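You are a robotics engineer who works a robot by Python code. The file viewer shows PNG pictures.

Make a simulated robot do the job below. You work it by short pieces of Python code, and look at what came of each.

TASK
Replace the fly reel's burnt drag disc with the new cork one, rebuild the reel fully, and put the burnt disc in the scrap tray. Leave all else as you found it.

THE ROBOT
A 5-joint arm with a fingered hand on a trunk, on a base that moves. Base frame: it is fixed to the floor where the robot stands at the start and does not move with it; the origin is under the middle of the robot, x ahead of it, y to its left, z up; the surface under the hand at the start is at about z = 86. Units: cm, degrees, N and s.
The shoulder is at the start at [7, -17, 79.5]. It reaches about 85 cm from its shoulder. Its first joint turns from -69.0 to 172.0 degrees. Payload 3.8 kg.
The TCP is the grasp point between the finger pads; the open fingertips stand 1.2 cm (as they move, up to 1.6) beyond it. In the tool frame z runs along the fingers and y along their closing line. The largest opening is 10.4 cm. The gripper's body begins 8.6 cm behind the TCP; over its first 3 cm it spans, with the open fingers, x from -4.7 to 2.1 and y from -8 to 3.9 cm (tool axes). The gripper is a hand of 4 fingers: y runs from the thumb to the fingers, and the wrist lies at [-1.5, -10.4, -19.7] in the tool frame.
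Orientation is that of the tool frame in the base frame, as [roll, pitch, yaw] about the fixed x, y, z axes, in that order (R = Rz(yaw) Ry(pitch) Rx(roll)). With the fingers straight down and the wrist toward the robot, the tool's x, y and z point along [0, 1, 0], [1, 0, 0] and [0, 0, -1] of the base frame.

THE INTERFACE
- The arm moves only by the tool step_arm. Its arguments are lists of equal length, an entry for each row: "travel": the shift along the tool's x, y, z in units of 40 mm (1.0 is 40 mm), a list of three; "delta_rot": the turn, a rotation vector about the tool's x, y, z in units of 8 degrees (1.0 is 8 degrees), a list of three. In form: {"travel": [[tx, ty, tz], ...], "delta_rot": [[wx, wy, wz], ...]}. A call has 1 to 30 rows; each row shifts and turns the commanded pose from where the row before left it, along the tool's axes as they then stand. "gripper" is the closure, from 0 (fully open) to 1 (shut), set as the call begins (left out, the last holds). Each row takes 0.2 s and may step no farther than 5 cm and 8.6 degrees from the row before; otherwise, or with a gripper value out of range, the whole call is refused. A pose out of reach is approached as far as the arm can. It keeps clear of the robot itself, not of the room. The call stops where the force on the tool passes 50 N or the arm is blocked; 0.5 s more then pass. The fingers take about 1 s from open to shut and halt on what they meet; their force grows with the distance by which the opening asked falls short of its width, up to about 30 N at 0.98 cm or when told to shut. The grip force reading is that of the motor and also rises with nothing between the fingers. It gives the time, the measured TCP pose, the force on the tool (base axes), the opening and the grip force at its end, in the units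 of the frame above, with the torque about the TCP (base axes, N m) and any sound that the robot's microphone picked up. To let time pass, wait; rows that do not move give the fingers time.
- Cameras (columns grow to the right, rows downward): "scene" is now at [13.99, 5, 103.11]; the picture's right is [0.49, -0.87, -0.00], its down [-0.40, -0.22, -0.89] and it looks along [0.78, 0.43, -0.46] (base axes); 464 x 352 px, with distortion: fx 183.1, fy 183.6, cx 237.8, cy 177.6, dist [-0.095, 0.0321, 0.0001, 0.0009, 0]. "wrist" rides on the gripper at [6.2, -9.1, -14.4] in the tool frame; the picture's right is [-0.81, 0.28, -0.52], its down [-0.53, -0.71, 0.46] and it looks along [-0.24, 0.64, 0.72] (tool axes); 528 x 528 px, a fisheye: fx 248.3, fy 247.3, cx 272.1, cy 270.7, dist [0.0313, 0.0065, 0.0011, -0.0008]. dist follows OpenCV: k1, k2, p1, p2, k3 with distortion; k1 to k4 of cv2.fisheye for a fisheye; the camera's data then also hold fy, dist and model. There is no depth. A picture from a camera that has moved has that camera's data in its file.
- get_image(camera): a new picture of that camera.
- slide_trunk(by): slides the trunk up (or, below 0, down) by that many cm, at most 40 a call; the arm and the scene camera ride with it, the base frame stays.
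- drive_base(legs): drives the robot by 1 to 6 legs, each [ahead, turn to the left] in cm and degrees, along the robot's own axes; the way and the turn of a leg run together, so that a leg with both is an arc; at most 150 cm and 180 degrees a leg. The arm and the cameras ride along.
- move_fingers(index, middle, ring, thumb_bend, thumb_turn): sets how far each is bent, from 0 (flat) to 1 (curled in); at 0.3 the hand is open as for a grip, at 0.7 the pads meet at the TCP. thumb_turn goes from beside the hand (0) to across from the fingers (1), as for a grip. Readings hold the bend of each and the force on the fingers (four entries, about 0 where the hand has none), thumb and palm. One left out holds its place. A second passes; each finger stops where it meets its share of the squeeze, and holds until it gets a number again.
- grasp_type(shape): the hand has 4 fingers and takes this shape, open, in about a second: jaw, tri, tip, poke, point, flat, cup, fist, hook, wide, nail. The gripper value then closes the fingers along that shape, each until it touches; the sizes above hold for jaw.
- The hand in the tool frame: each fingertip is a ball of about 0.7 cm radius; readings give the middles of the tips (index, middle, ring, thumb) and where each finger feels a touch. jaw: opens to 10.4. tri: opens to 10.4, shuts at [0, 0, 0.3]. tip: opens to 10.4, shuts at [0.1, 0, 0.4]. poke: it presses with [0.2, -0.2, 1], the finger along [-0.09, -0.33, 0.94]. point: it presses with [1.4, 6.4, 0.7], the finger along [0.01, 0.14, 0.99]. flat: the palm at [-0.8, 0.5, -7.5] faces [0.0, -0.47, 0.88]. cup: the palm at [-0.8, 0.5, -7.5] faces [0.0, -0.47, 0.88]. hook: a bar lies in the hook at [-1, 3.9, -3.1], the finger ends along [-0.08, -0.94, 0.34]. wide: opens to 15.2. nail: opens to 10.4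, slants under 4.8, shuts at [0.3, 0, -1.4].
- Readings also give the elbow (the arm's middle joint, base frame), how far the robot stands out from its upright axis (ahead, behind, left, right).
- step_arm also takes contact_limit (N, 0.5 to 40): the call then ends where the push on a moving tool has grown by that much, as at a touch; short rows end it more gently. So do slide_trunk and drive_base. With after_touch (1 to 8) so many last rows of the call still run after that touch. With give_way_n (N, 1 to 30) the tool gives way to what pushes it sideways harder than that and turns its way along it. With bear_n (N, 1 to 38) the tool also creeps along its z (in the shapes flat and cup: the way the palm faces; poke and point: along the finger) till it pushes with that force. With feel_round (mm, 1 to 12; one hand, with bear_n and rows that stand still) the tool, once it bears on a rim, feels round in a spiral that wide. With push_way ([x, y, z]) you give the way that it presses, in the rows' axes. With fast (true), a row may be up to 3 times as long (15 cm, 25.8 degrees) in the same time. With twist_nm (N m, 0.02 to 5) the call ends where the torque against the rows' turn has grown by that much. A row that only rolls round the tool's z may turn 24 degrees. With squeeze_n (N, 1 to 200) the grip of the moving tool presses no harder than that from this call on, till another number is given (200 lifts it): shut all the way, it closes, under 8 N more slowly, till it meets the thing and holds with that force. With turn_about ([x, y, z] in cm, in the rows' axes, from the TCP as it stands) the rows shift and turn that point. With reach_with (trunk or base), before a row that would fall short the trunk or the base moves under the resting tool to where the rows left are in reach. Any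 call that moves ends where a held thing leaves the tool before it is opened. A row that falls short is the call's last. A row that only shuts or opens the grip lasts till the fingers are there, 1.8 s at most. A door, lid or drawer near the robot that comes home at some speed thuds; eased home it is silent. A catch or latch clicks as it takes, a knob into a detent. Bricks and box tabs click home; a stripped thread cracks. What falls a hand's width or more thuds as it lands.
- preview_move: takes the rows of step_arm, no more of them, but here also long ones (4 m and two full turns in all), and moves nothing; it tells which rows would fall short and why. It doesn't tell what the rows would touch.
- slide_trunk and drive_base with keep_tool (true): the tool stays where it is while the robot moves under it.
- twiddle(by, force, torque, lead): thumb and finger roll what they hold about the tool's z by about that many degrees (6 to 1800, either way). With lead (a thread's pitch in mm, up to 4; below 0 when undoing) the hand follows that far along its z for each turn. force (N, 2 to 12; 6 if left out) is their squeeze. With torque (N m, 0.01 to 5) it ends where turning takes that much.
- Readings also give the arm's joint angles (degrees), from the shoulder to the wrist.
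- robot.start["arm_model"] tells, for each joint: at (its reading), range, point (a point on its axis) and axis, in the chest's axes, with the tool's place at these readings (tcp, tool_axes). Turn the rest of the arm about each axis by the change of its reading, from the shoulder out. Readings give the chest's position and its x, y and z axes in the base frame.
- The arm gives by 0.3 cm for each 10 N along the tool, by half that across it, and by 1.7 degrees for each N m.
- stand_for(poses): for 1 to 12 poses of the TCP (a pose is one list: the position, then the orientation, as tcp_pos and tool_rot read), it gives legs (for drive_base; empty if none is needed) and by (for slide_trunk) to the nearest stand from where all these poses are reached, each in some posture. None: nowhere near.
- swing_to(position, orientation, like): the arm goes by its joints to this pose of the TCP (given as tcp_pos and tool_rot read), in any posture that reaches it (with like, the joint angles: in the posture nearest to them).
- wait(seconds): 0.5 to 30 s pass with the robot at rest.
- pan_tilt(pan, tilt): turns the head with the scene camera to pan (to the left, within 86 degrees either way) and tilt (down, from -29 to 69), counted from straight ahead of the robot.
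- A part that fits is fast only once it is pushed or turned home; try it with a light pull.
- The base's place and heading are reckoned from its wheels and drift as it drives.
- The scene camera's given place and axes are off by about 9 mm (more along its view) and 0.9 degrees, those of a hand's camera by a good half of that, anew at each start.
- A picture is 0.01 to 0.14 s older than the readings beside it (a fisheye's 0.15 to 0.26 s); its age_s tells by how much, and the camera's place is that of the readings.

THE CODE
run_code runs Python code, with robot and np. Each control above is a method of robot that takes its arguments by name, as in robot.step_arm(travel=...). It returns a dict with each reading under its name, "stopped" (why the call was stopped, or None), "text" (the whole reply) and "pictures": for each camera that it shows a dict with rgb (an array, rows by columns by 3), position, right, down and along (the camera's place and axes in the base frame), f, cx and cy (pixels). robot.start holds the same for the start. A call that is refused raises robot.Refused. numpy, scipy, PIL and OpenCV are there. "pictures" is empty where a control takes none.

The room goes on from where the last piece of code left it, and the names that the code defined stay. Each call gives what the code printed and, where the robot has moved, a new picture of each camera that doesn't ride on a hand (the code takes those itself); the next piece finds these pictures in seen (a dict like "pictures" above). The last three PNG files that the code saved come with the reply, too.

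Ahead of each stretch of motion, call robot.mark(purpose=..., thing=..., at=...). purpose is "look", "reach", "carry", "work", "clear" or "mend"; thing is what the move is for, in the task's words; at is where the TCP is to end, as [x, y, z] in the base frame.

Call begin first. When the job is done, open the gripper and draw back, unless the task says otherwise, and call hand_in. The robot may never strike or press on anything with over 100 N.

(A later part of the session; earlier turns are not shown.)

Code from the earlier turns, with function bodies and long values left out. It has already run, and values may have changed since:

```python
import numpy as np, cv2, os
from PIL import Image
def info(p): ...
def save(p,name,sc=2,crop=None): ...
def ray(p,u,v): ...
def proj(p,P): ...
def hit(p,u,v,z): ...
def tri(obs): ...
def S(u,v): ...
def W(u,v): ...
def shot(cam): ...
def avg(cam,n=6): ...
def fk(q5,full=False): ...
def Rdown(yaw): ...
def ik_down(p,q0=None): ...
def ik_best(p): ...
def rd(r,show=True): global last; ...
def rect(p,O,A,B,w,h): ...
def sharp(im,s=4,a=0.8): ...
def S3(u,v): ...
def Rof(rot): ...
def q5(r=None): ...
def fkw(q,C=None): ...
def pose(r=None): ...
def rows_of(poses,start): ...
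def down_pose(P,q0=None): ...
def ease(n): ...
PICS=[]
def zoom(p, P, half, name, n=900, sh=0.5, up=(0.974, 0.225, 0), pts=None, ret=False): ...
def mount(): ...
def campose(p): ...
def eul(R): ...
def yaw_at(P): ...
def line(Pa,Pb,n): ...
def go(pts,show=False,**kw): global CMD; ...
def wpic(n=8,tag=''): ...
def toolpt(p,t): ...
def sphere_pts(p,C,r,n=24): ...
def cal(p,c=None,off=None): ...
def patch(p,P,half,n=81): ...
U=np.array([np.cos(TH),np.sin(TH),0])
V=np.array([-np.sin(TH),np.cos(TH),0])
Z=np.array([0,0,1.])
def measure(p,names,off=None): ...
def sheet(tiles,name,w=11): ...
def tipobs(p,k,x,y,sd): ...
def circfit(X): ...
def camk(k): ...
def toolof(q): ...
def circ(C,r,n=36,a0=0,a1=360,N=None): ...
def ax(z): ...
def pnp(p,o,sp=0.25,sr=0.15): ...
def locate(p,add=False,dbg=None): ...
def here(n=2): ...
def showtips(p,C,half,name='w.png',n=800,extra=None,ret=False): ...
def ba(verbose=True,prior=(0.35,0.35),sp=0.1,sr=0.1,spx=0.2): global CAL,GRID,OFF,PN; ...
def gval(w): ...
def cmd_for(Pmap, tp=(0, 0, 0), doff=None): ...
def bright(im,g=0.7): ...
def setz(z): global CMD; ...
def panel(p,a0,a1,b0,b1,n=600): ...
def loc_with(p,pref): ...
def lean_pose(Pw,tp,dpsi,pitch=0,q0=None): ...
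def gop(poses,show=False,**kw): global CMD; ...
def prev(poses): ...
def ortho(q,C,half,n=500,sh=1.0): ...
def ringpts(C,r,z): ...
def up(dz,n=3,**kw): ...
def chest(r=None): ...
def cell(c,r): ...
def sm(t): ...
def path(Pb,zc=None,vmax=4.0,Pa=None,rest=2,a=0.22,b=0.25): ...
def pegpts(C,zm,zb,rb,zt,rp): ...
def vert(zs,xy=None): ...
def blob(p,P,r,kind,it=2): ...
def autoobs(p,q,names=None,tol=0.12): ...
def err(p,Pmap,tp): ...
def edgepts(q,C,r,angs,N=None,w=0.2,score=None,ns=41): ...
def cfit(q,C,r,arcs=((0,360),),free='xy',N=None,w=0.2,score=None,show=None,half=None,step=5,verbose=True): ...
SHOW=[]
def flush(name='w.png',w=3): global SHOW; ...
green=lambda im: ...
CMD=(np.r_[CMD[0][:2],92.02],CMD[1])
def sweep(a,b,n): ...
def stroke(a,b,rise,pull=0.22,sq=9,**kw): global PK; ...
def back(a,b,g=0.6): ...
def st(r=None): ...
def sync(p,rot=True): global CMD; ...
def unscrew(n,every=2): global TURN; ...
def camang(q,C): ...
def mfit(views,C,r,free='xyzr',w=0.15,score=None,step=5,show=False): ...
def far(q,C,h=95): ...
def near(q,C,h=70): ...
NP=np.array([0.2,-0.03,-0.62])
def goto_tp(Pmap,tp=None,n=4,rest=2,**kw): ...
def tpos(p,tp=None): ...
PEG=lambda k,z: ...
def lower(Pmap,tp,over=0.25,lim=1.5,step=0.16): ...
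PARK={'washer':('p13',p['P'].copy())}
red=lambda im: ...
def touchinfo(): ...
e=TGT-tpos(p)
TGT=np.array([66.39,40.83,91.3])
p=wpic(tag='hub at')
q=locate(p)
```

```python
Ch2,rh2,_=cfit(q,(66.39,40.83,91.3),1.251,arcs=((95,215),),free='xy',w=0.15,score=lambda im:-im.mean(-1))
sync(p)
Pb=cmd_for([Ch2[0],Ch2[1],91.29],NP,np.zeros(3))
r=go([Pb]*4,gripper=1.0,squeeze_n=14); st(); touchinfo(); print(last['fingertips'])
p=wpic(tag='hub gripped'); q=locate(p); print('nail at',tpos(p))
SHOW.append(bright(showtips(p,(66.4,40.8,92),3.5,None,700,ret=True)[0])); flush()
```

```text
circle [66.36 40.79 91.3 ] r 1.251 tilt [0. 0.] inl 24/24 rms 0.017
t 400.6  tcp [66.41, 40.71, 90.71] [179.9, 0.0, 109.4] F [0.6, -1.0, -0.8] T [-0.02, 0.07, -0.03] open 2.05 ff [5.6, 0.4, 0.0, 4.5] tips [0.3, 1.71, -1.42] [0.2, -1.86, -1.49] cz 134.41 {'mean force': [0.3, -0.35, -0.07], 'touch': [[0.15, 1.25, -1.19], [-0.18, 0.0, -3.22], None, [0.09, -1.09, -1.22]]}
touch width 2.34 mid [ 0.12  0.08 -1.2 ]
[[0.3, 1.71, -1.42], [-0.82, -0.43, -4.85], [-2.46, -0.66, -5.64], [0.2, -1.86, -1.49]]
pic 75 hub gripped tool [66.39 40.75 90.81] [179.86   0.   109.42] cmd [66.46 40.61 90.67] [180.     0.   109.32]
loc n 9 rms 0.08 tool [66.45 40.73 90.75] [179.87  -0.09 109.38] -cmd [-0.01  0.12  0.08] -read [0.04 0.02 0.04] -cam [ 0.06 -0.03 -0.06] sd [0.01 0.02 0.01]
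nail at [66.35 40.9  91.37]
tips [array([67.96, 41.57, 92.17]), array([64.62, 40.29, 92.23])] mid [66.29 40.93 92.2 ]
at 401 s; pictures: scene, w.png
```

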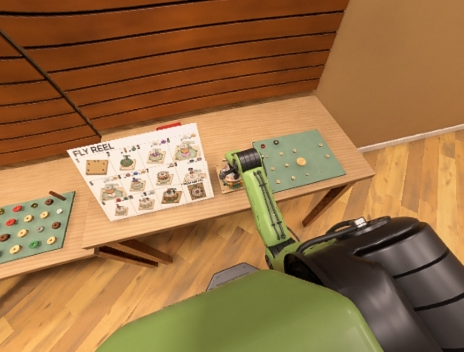

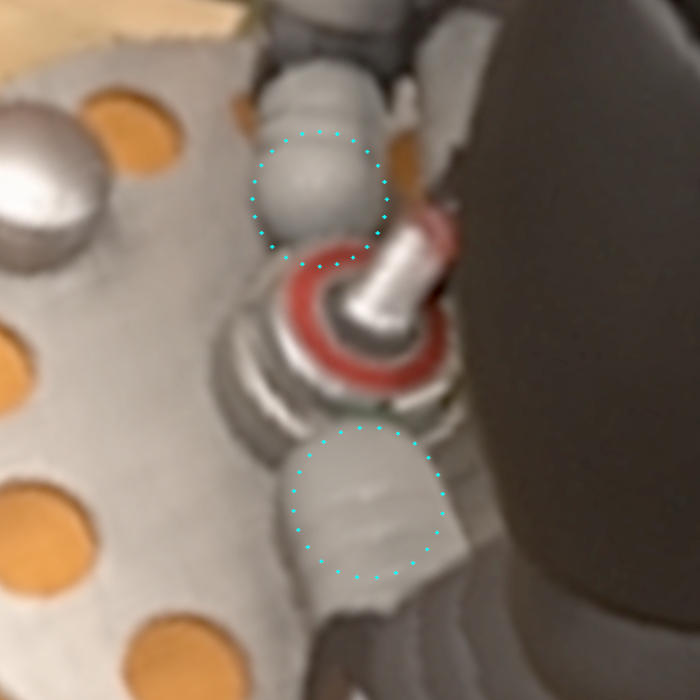

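```python
robot.mark(purpose="carry",thing="spool",at=[82.2,38.5,88.5])
SPOOLTCP=p['P'].copy()
z0=CMD[0][2]
r=go(vert([z0+d for d in (0,0,0.1,0.25,0.5,0.8,1.0,1.0,1.0,1.0)]),contact_limit=3.2); st(); touchinfo()
p=wpic(tag='spool lifting'); q=locate(p)
SHOW.append(bright(showtips(p,(66.4,40.8,92),7,None,900,ret=True)[0])); flush()
```

```text
t 403.5  tcp [66.48, 40.73, 91.79] [180.0, 0.0, 109.3] F [0.1, 2.2, -1.6] T [0.01, 0.03, 0.02] open 1.78 ff [5.5, 0.0, 0.0, 5.8] tips [0.25, 1.54, -1.32] [0.33, -1.84, -1.5] cz 134.42 {'mean force': [-0.25, -0.01, -1.17], 'touch': [[0.05, 1.22, -0.84], None, None, [0.01, -1.35, -0.77]]}
touch width 2.57 mid [ 0.03 -0.07 -0.8 ]
pic 76 spool lifting tool [66.44 40.55 91.78] [-179.97    0.03  109.25] cmd [66.46 40.61 91.67] [180.     0.   109.33]
loc n 9 rms 0.07 tool [66.46 40.71 91.73] [-179.98   -0.07  109.37] -cmd [-0.    0.1   0.06] -read [-0.02 -0.02 -0.06] -cam [ 0.02  0.16 -0.05] sd [0.01 0.02 0.01]
tips [array([67.83, 41.46, 93.05]), array([64.61, 40.41, 93.24])] mid [66.22 40.93 93.15]
at 404 s; pictures: scene, w.png
```

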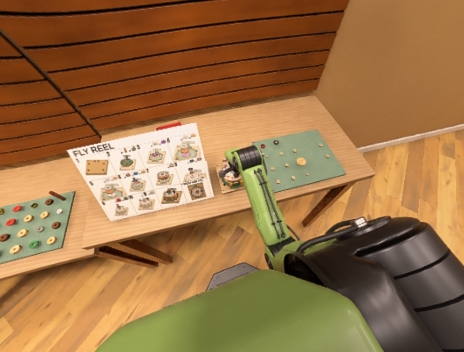

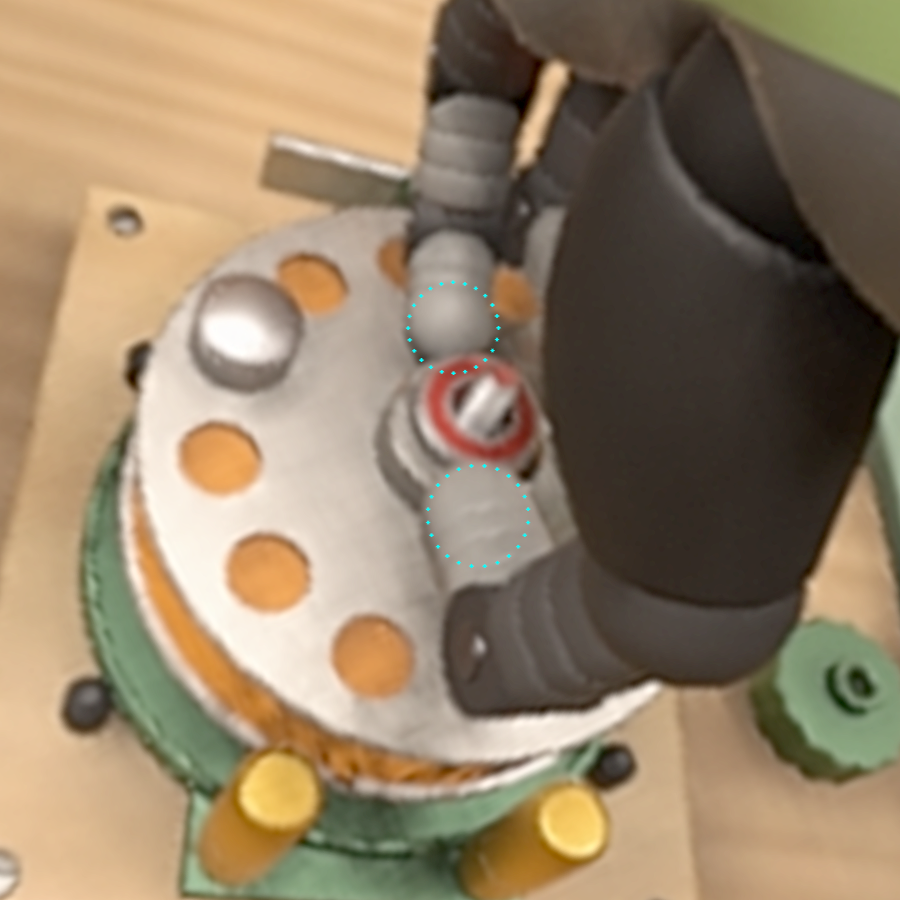

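```python
for i in (75,76):
    qq=PICS[i]['q']; z=91.3 if i==75 else 92.0
    a=cfit(qq,(66.38,40.8,z),1.251,arcs=((95,165),),free='z',w=0.3,score=lambda im:-im.mean(-1),show=True)
    b=cfit(qq,(66.38,40.8,z+1.25),0.85,arcs=((20,150),(220,300)),free='z',w=0.25,score=red,show=True)
    c=cfit(qq,(66.38,40.8,z),4.72,arcs=((20,60),(100,200)),free='z',w=0.3,show=True)
flush()
```

```text
circle [66.38 40.8  91.29] r 1.251 tilt [0. 0.] inl 13/14 rms 0.012
circle [66.38 40.8  92.63] r 0.850 tilt [0. 0.] inl 38/42 rms 0.026
circle [66.38 40.8  91.13] r 4.720 tilt [0. 0.] inl 19/28 rms 0.017
circle [66.38 40.8  91.97] r 1.251 tilt [0. 0.] inl 12/14 rms 0.023
circle [66.38 40.8  93.29] r 0.850 tilt [0. 0.] inl 34/42 rms 0.025
circle [66.38 40.8  91.65] r 4.720 tilt [0. 0.] inl 16/28 rms 0.027
at 404 s; pictures: w.png
```

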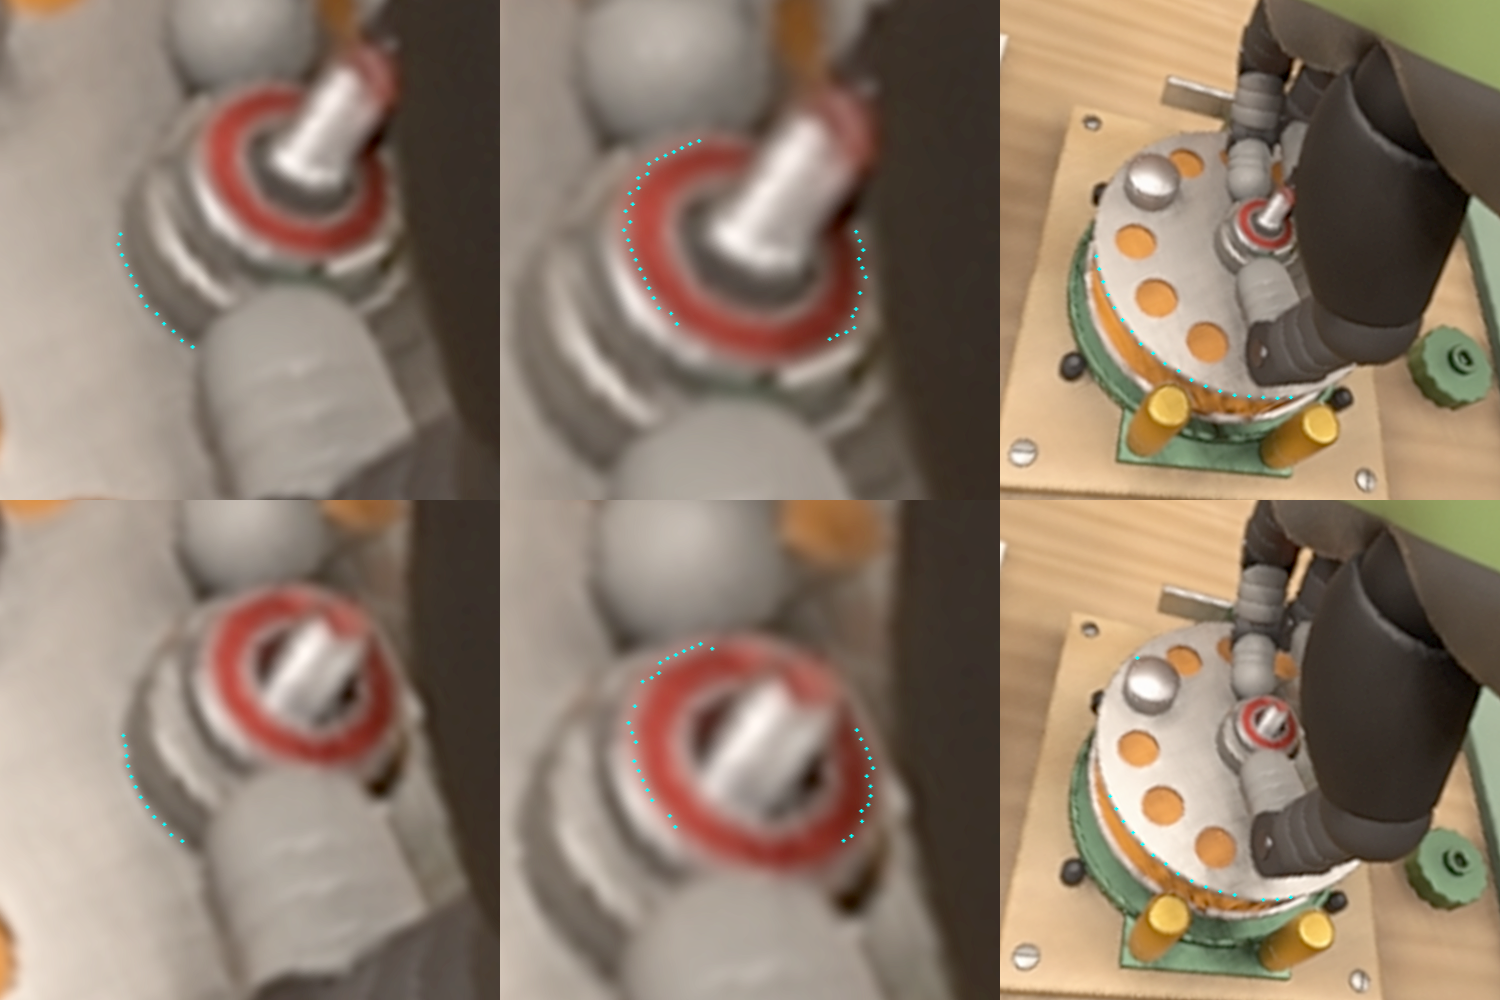

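```python
z0=CMD[0][2]
r=go(vert([z0+d for d in (0,0,0,0,0.15,0.4,0.6,0.6,0.6)]),gripper=1.0,squeeze_n=16); st(); touchinfo()
p=wpic(tag='spool lifting'); q=locate(p)
z=92.55
a=cfit(q,(66.38,40.8,z),1.251,arcs=((95,165),),free='z',w=0.3,score=lambda im:-im.mean(-1),show=True)
b=cfit(q,(66.38,40.8,z+1.3),0.85,arcs=((20,150),(220,300)),free='z',w=0.25,score=red,show=True)
print('face in tool z',p['P'][2]-a[0][2],p['P'][2]-b[0][2]+1.33)
SHOW.append(bright(showtips(p,(66.4,40.8,92),7,None,500,ret=True)[0])); flush()
```

```text
t 405.5  tcp [66.52, 40.63, 92.38] [-179.9, 0.2, 109.3] F [-0.7, 1.2, -1.5] T [0.0, 0.04, 0.02] open 1.73 ff [8.4, 0.0, 0.1, 9.5] tips [0.25, 1.54, -1.32] [0.17, -1.8, -1.52] cz 134.42 {'mean force': [-0.31, 0.42, -1.4], 'touch': [[0.08, 1.2, -0.88], None, None, [-0.14, -1.28, -0.73]]}
touch width 2.48 mid [-0.03 -0.04 -0.8 ]
pic 77 spool lifting tool [66.41 40.57 92.29] [-179.85    0.1   109.27] cmd [66.46 40.61 92.27] [180.     0.   109.33]
loc n 10 rms 0.09 tool [66.49 40.63 92.26] [-179.9     0.03  109.32] -cmd [ 0.03  0.02 -0.01] -read [-0.03 -0.   -0.12] -cam [ 0.08  0.06 -0.03] sd [0.01 0.02 0.01]
circle [66.38 40.8  92.48] r 1.251 tilt [0. 0.] inl 11/14 rms 0.024
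circle [66.38 40.8  93.81] r 0.850 tilt [0. 0.] inl 34/42 rms 0.031
face in tool z -0.22263402764569662 -0.21894533502945812
tips [array([67.86, 41.38, 93.58]), array([64.74, 40.2 , 93.78])] mid [66.3  40.79 93.68]
at 406 s; pictures: scene, w.png
```

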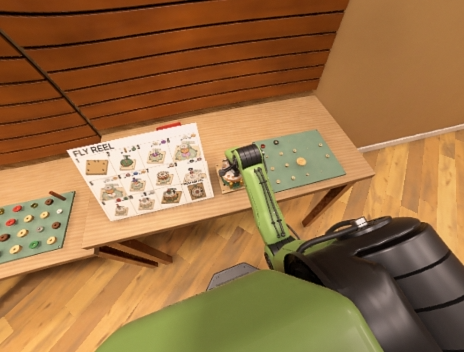

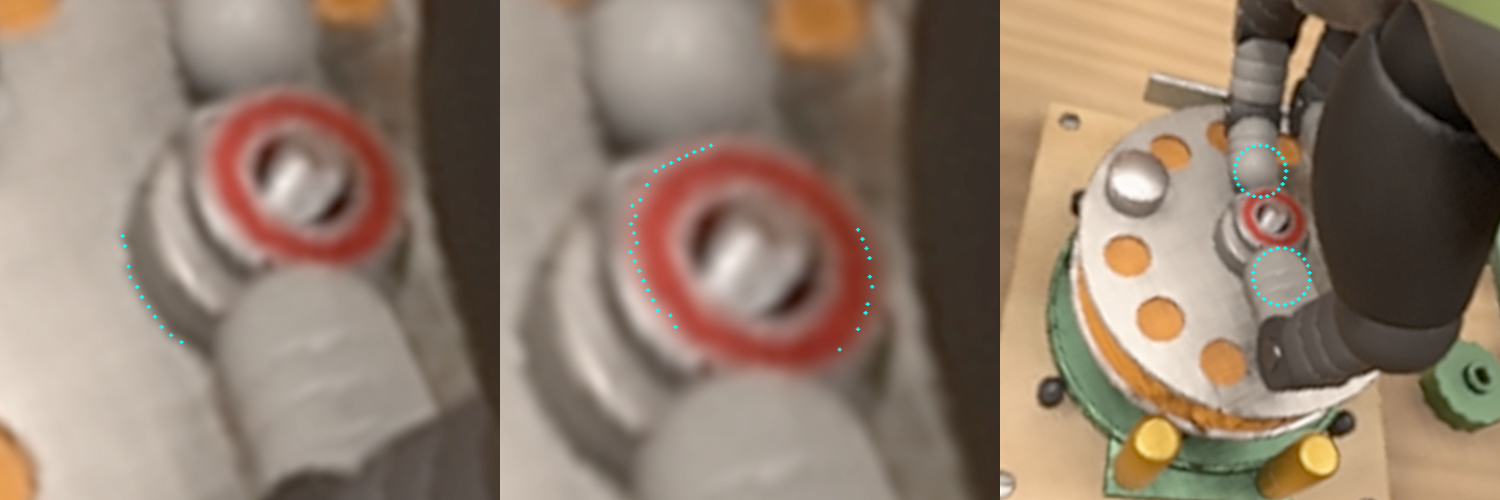

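```python
z0=CMD[0][2]
r=go(vert([z0+d for d in (0.3,0.8,1.3,1.8,2.3,2.8,3.3,3.8,4.3,4.8,5.3,5.7,6.0,6.1,6.1,6.1)]),contact_limit=3.0); st(); touchinfo()
p=wpic(tag='spool up'); q=locate(p)
Cg=tpos(p,[0.15,-0.06,-0.22])
a=cfit(q,Cg,1.251,arcs=((95,165),),free='z',w=0.3,score=lambda im:-im.mean(-1))
b=cfit(q,Cg+[0,0,1.33],0.85,arcs=((20,150),(220,300)),free='xy',w=0.25,score=red)
c=cfit(q,Cg-[0,0,0.2],4.72,arcs=((15,60),(100,190)),free='xyt',w=0.3,show=True)
SHOW.append(bright(showtips(p,(66.4,40.8,94),9,None,1000,ret=True)[0])); SHOW[0]=cv2.resize(SHOW[0],(1000,1000)); flush()
```

```text
t 408.9  tcp [66.55, 40.66, 98.45] [-179.9, 0.1, 109.3] F [-0.6, -0.3, -0.7] T [0.0, -0.01, 0.0] open 1.74 ff [13.8, 0.1, 0.1, 14.1] tips [0.25, 1.54, -1.32] [0.17, -1.8, -1.52] cz 134.42 {'mean force': [0.04, 0.44, -0.94], 'touch': [[-0.1, 1.15, -0.86], None, None, [-0.15, -1.24, -0.68]]}
touch width 2.39 mid [-0.12 -0.05 -0.77]
pic 78 spool up tool [66.44 40.58 98.47] [-179.93    0.04  109.26] cmd [66.46 40.61 98.37] [180.     0.   109.34]
loc n 15 rms 0.05 tool [66.43 40.64 98.41] [-179.94    0.01  109.34] -cmd [-0.03  0.03  0.04] -read [-0.12 -0.02 -0.04] -cam [-0.    0.06 -0.05] sd [0.01 0.02 0.01]
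circle [66.33 40.76 98.66] r 1.251 tilt [0. 0.] inl 10/14 rms 0.027
circle [66.28 40.71 99.96] r 0.850 tilt [0. 0.] inl 40/42 rms 0.023
circle [66.22 40.55 98.43] r 4.720 tilt [1.6 4.7] inl 21/27 rms 0.014
tips [array([67.8 , 41.39, 99.73]), array([64.68, 40.21, 99.93])] mid [66.24 40.8  99.83]
at 409 s; pictures: scene, w.png
```

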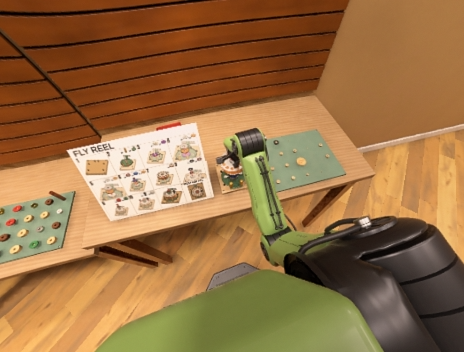

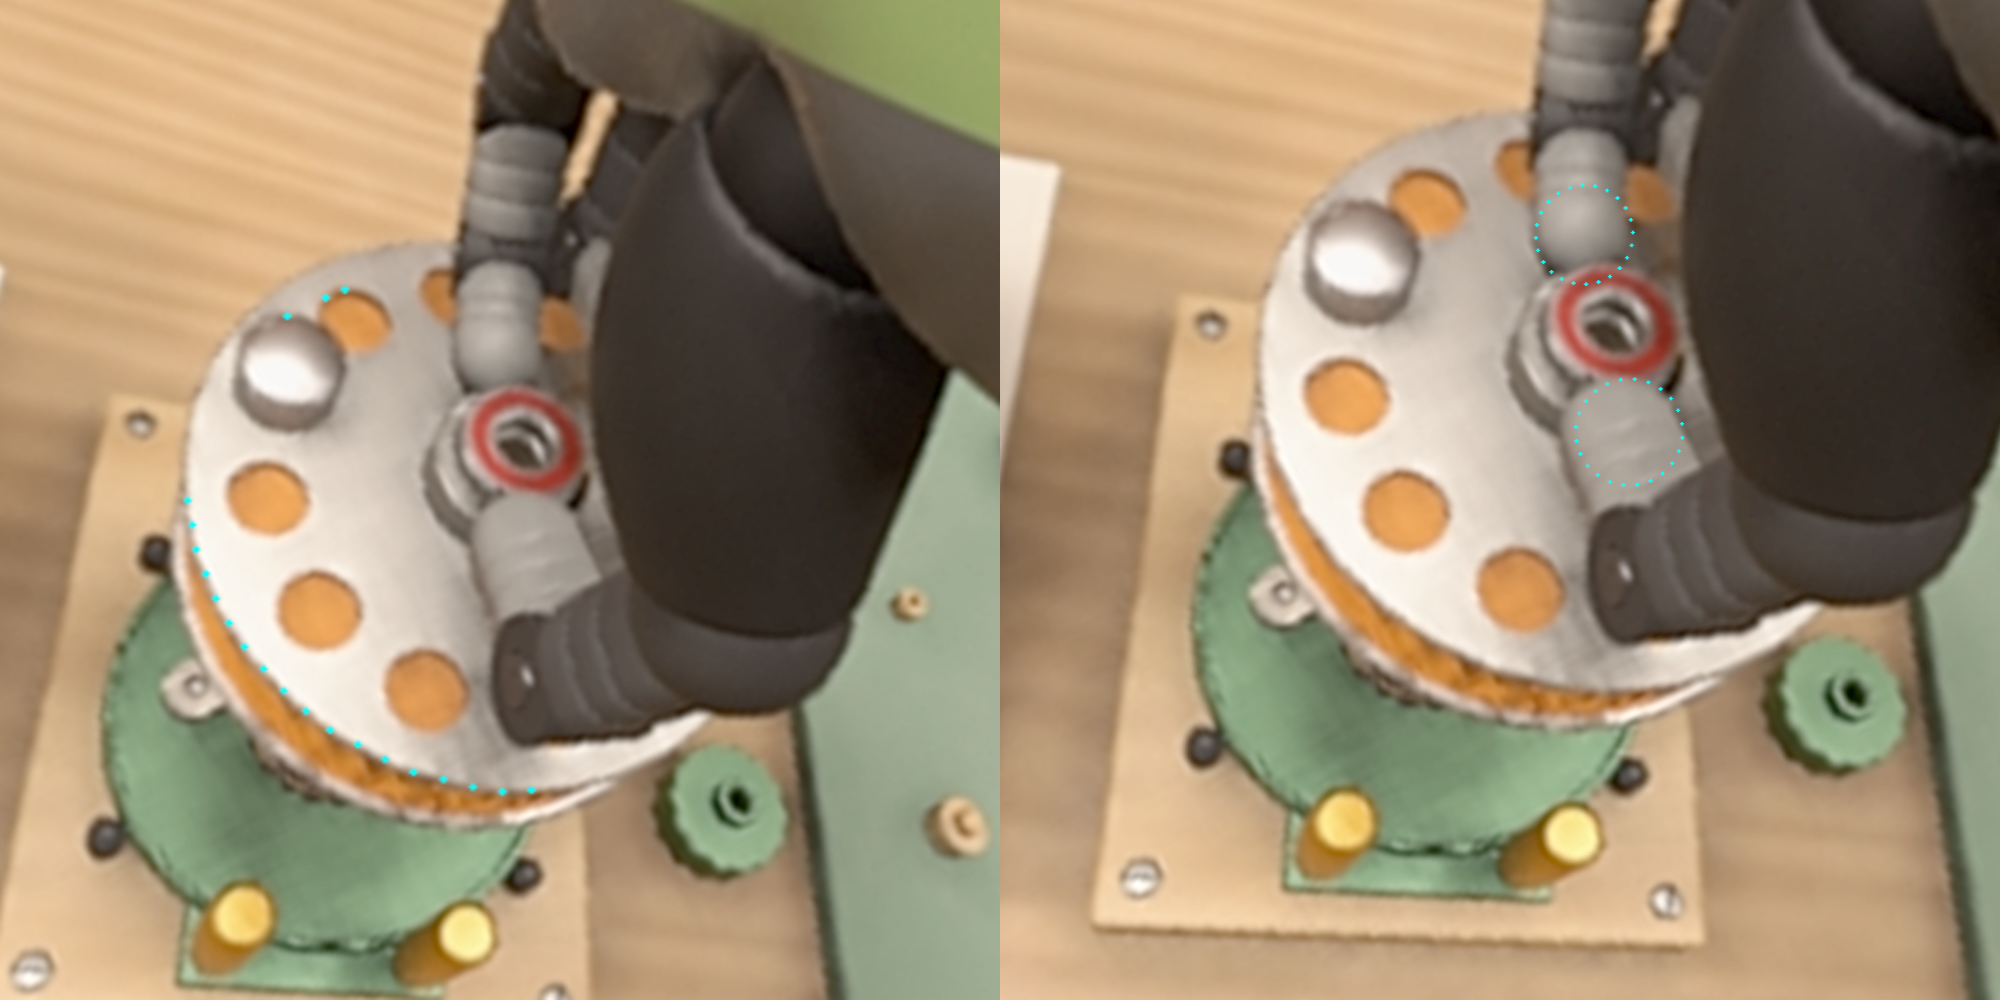

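```python
for i,z in ((75,89.2),(77,90.4),(78,96.5)):
    qq=PICS[i]['q']
    c=cfit(qq,(66.36,40.8,z),4.72,arcs=((120,140),(165,195)),free='z',w=0.35,score=lambda im:im[...,0]+im[...,2],show=True)
SHOW.append(ortho(PICS[62]['q'],np.array([74,42,90.5]),6,500)); SHOW.append(ortho(PICS[70]['q'],np.array([74,42,90.5]),6,500))
flush()
SPOOLMAP=90*U+20*V; print(SPOOLMAP,[down_pose(np.r_[SPOOLMAP[:2],z])[1] for z in (87,92,98.5)])
```

```text
circle [66.36 40.8  88.75] r 4.720 tilt [0. 0.] inl 6/10 rms 0.010
circle [66.36 40.8  90.11] r 4.720 tilt [0. 0.] inl 9/10 rms 0.027
circle [66.36 40.8  96.3 ] r 4.720 tilt [0. 0.] inl 6/10 rms 0.011
[83.4 39.3  0. ] [np.float64(4.700751290977692e-13), np.float64(3.7027167810691286e-14), np.float64(5.5694324565811713e-11)]
at 409 s; pictures: w.png
```

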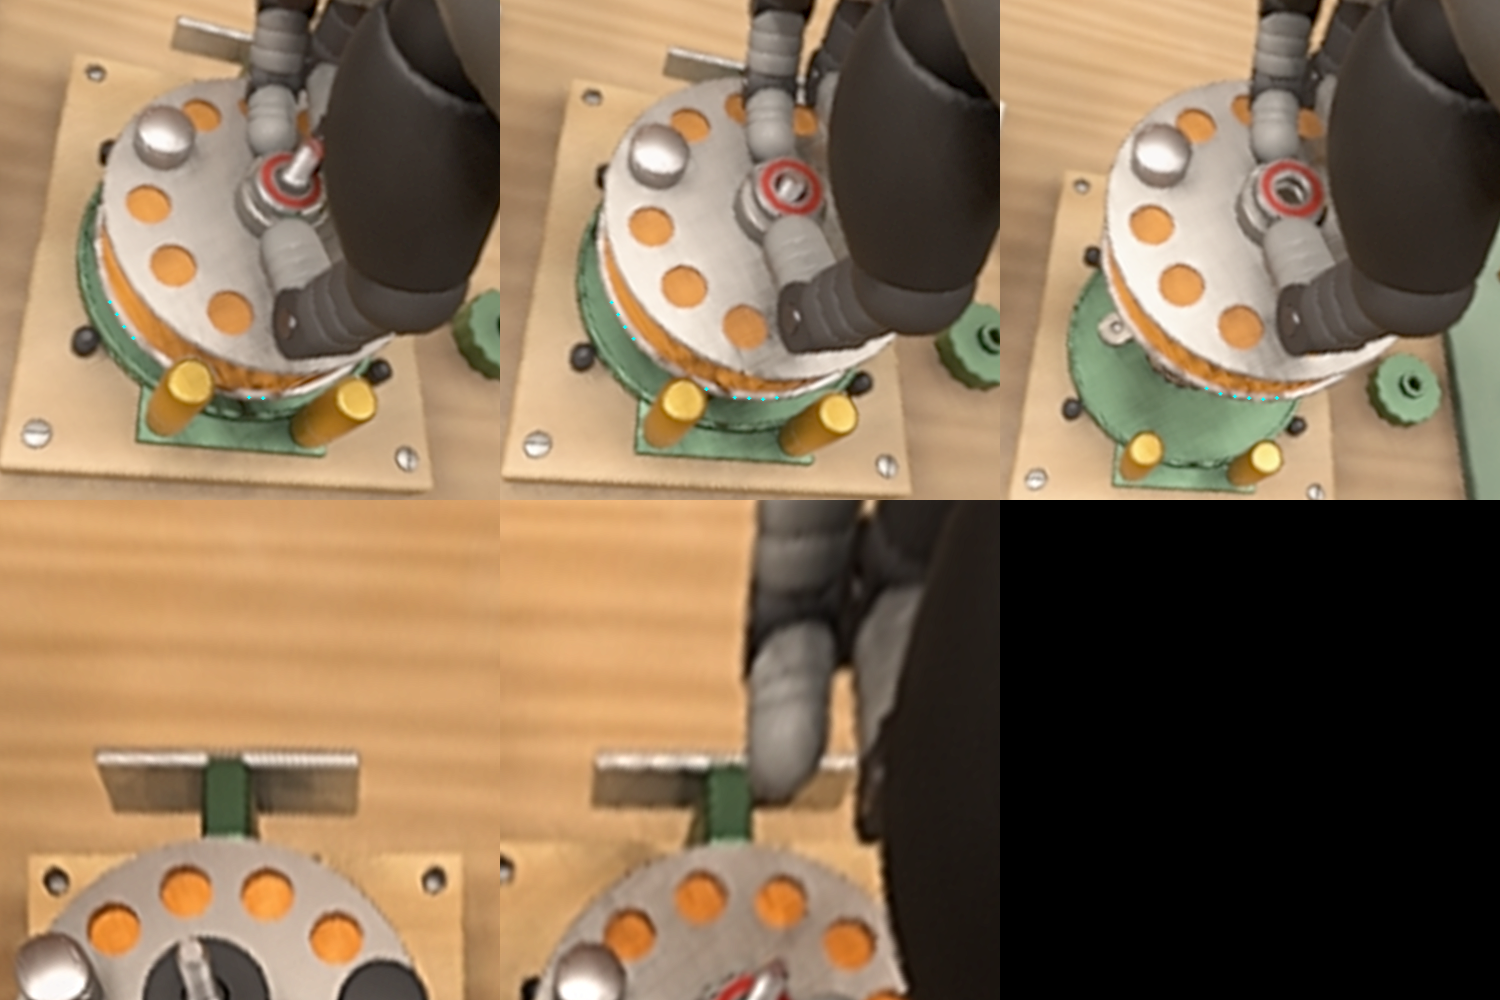

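```python
sync(p)
SPOOLMAP=88.5*U+20*V
Pb=np.r_[SPOOLMAP[:2],89.5]
r=go(path(Pb,98.4,vmax=2.4,rest=0)); st()
r=go(vert([89.3,89.1,88.9,88.7,88.5,88.3,88.1,87.9]),contact_limit=2.5); st(); touchinfo()
p=wpic(tag='spool down'); q=locate(p)
save(p,'a.png',2)
```

```text
t 412.1  tcp [82.01, 39.08, 89.54] [-179.8, -0.2, 99.1] F [0.7, -0.4, -1.1] T [0.0, -0.02, 0.01] open 1.74 ff [13.5, 0.0, 0.0, 13.9] tips [0.25, 1.54, -1.32] [0.17, -1.8, -1.52] cz 134.42 {'touch': [[-0.15, 1.19, -0.8], None, None, [-0.12, -1.19, -0.7]]}
t 414.1 STOP stopped in row 8: the force on the tool changed by as much as was asked; the commanded pose now lies on the row's line, as far along as the tool got tcp [81.94, 38.94, 88.37] [-179.8, 0.0, 99.4] F [0.7, -1.2, 0.4] T [0.0, 0.05, 0.04] open 1.78 ff [14.6, 0.1, 0.0, 14.7] tips [0.12, 1.71, -1.29] [0.17, -1.8, -1.52] cz 134.42 {'touch': [[-0.05, 1.25, -0.81], None, None, [-0.14, -1.22, -0.77]]}
touch width 2.47 mid [-0.1   0.02 -0.79]
pic 79 spool down tool [82.01 38.99 88.25] [-179.74   -0.09   99.52] cmd [81.94 38.97 87.9 ] [180.     0.    99.63]
loc n 5 rms 0.14 tool [81.95 39.01 88.38] [-179.75   -0.21   99.55] -cmd [0.01 0.05 0.48] -read [0.01 0.07 0.01] -cam [-0.07  0.02  0.12] sd [0.03 0.03 0.03]
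at 414 s; pictures: scene, a.png
```

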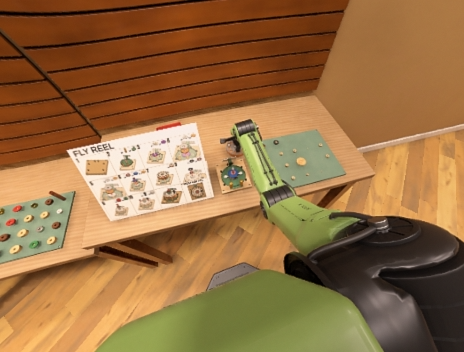

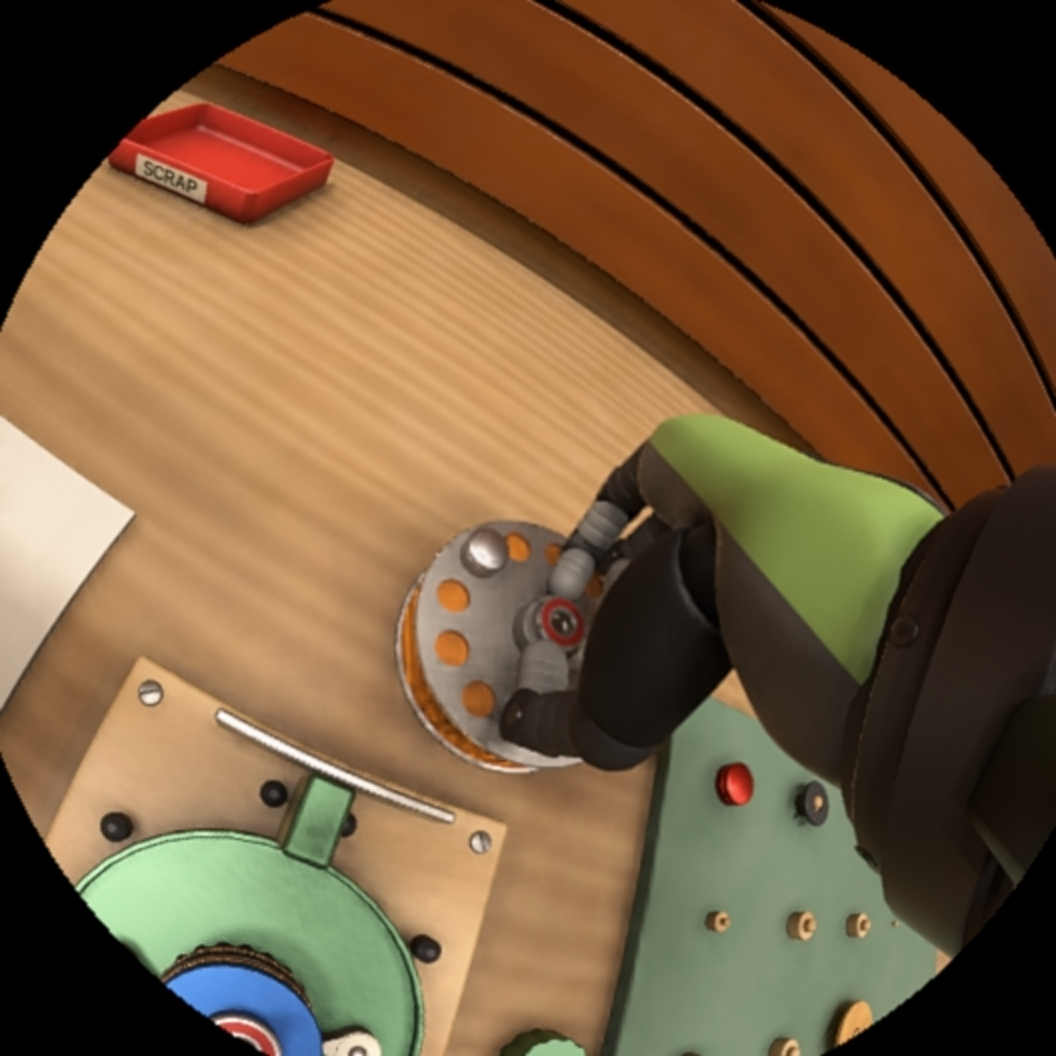

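```python
Cg=tpos(p,[0.12,-0.04,-0.22])
b=cfit(q,Cg+[0,0,1.33],0.85,arcs=((20,150),(220,300)),free='xy',w=0.25,score=red,show=True)
c=cfit(q,Cg-[0,0,0.15],4.72,arcs=((10,45),(90,200)),free='xyt',w=0.25,score=lambda im:im[...,2],show=True)
c=cfit(q,Cg-[0,0,2.5],4.72,arcs=((100,200),),free='z',w=0.3,score=lambda im:im[...,2],show=True)
flush('a.png')
Image.fromarray(bright(zoom(q,(67.5,41,89),4,None,900,ret=True)[0])).save('b.png')
```

```text
circle [81.91 39.08 89.93] r 0.850 tilt [0. 0.] inl 40/42 rms 0.020
circle [81.94 39.12 88.45] r 4.720 tilt [-5.5 -5.1] inl 21/29 rms 0.024
circle [81.89 39.13 86.15] r 4.720 tilt [0. 0.] inl 17/20 rms 0.024
at 414 s; pictures: a.png, b.png
```

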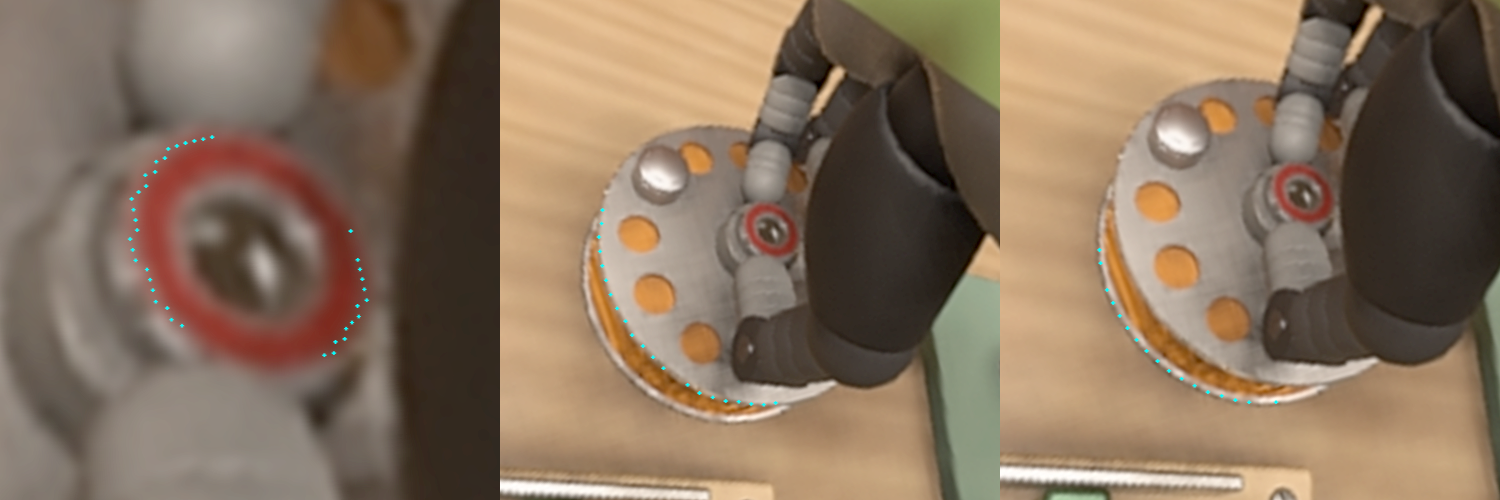

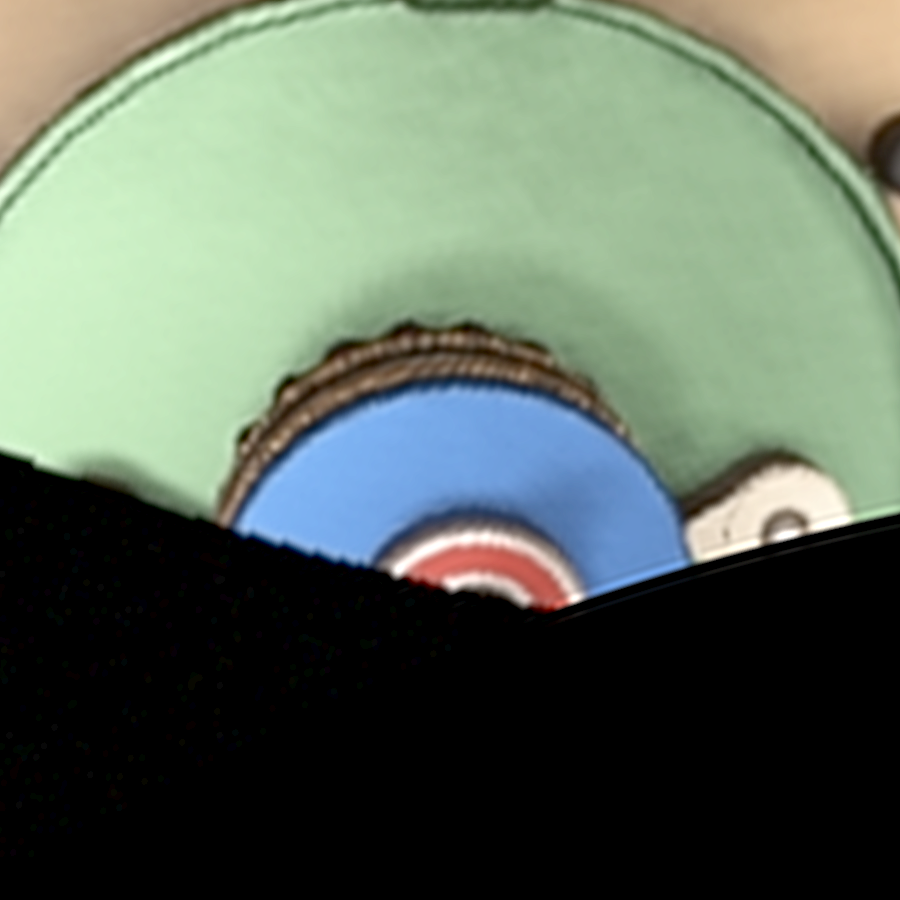

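```python
sync(p); PARK['spool']=(None,p['P'].copy()); SPOOLC=np.array([81.9,39.1,88.62])
robot.mark(purpose="clear",thing="spool",at=list(CMD[0]+[0,0,5]))
r=go(here(3),gripper=0.65); st()
robot.mark(purpose="reach",thing="lower bearing",at=[66.5,40.6,90.0])
Pb=cmd_for([66.38,40.72,95.2],NP,np.array([0.05,0.05,0]))
r=go(path(Pb,95.5)); st()
p=wpic(tag='stack hover'); q=locate(p)
Image.fromarray(bright(zoom(q,(66.4,40.8,89.8),4,None,1100,ret=True,pts=[[66.38,40.8,z] for z in np.arange(88,95.1,0.5)])[0])).save('b.png')
save(p,'a.png',2)
```

```text
t 415.2  tcp [81.82, 38.98, 88.29] [179.8, -0.1, 99.5] F [-0.3, 0.1, 0.2] T [0.0, 0.01, -0.01] open 3.6 ff [0.0, 0.0, 0.0, 0.0] tips [0.18, 2.44, -1.42] [0.1, -2.6, -1.43] cz 134.42 {'mean force': [-0.03, -0.02, 0.26]}
t 417.3  tcp [66.47, 40.32, 94.42] [179.6, 0.2, 109.0] F [-0.6, -0.3, -0.3] T [0.0, 0.0, 0.04] open 3.68 ff [0.0, 0.0, 0.1, 0.0] tips [0.19, 2.63, -1.4] [0.1, -2.6, -1.43] cz 134.42 {'mean force': [0.4, 0.41, -0.01]}
pic 80 stack hover tool [66.32 40.37 94.41] [179.74   0.17 108.97] cmd [66.42 40.49 94.58] [180.     0.   109.12]
loc n 14 rms 0.07 tool [66.37 40.35 94.55] [179.78   0.11 108.93] -cmd [-0.05 -0.15 -0.03] -read [-0.1   0.03  0.13] -cam [ 0.05 -0.03  0.15] sd [0.01 0.02 0.01]
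at 417 s; pictures: scene, b.png, a.png
```

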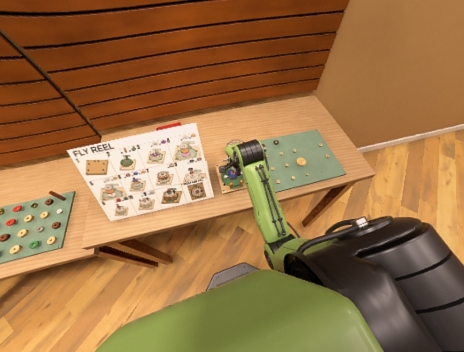

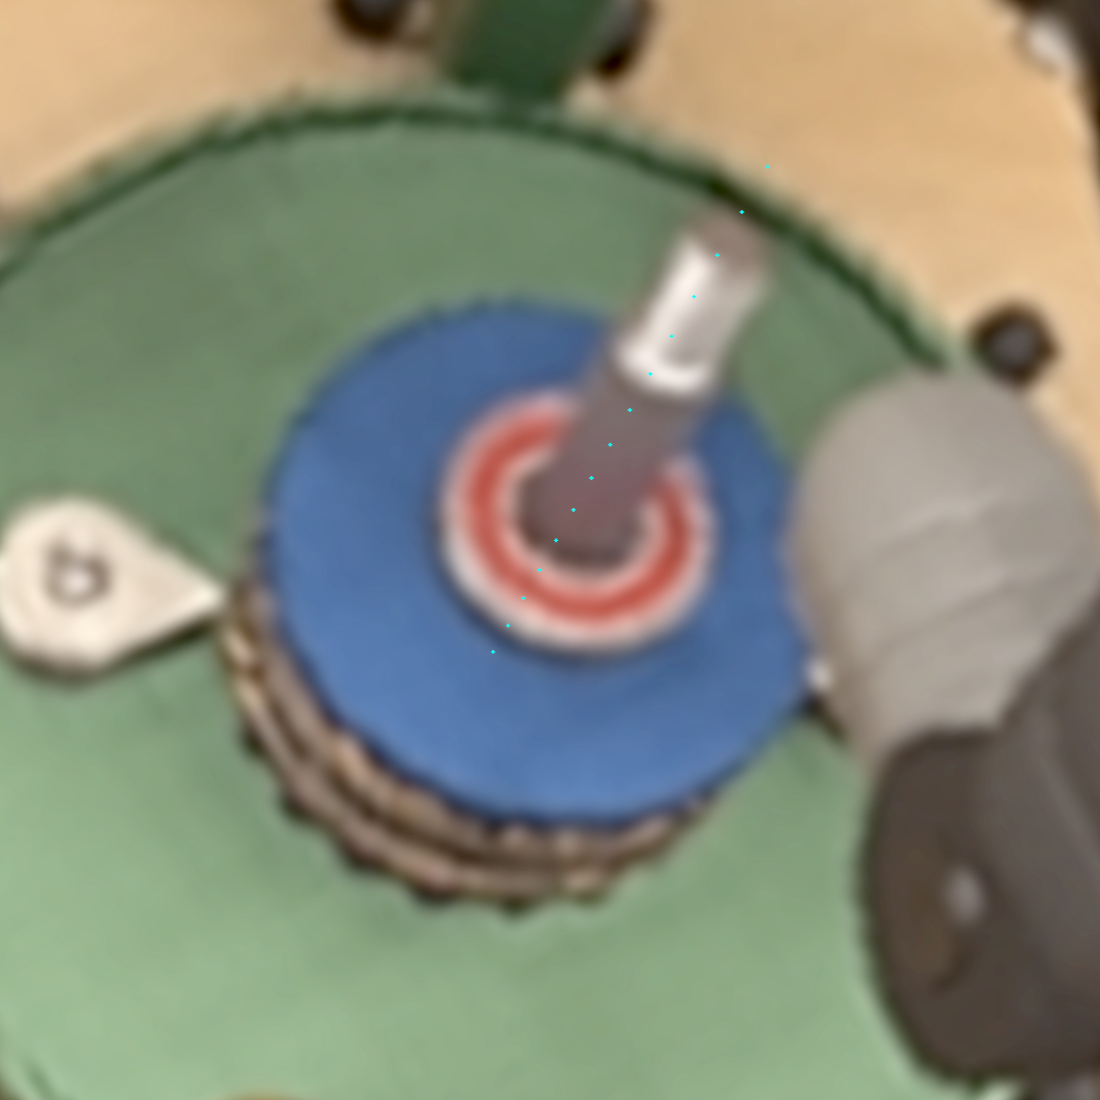

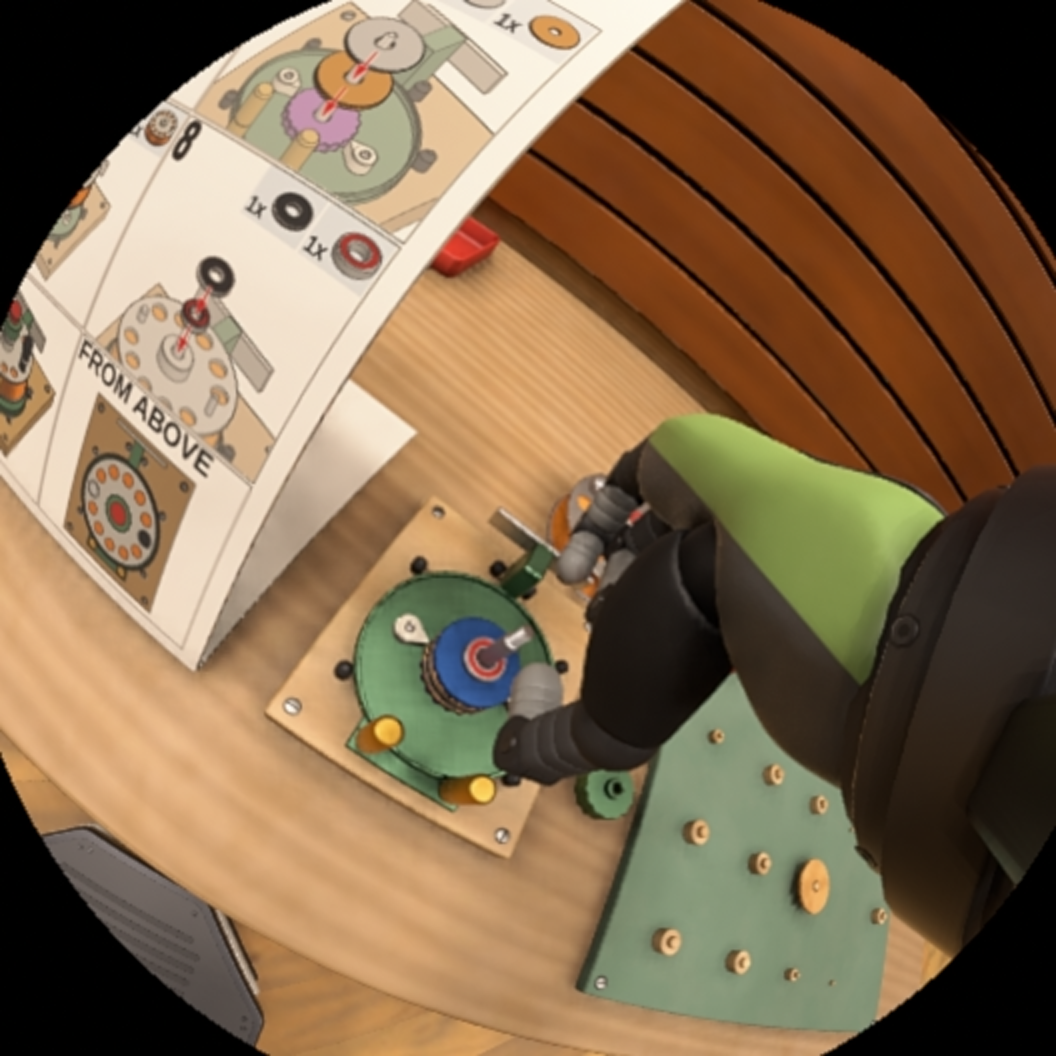

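```python
blue=lambda im: im[...,2]-im[...,0]
q79=PICS[79]['q']; q80=q
print(camang(q79,np.array([66.4,40.8,90])),camang(q80,np.array([66.4,40.8,90])))
Cp,rp=mfit([(q80,((10,80),(290,360))),(q79,((-90,-60),(60,80)))],(66.37,40.77,89.95),2.15,free='xyr',w=0.25,score=blue,show=True)
Cp2,rp2=mfit([(q80,((10,80),(290,360))),(q79,((-80,60),))],Cp,rp,free='xyzr',w=0.25,score=blue,show=True)
Cb2,_=mfit([(q80,((40,260),)),(q79,((-60,50),))],(66.37,40.77,90.45),0.85,free='xyz',w=0.15,score=red,show=True)
flush('a.png')
def unwrap(q,C,r,a0,a1,z0,z1,n=500):
    a=np.radians(np.linspace(a0,a1,n)); z=np.linspace(z1,z0,n)
    P=np.array([C[0],C[1],0])+r*(np.cos(a)[None,:,None]*U+np.sin(a)[None,:,None]*V)+z[:,None,None]*Z
    uv=proj(q,P).astype(np.float32); return cv2.remap(q['rgb'],uv[...,0],uv[...,1],cv2.INTER_LANCZOS4)
ims=[]
for qq,(a0,a1) in ((q80,(105,200)),(q79,(-35,50))):
    im=unwrap(qq,Cp2,2.13,a0,a1,87.5,90.5,600); m=np.repeat(im.mean(1,keepdims=True),200,1).astype(np.uint8)
    im=np.hstack([im,m]); im=np.clip(im*1.5,0,255).astype(np.uint8)
    for zz in np.arange(87.5,90.51,0.25): cv2.putText(im,'%.2f'%zz,(740,int((90.5-zz)*200)+4),0,0.45,(0,255,255),1)
    ims.append(im)
Image.fromarray(np.hstack(ims)).save('b.png')
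```

```text
14.043489166441898 154.1640695847922
mfit [66.31 40.78 89.95] r 2.068 inl 24/28 rms 0.019
mfit [66.35 40.79 89.89] r 2.068 inl 48/51 rms 0.018
mfit [66.37 40.73 90.47] r 0.850 inl 60/65 rms 0.020
at 417 s; pictures: a.png, b.png
```

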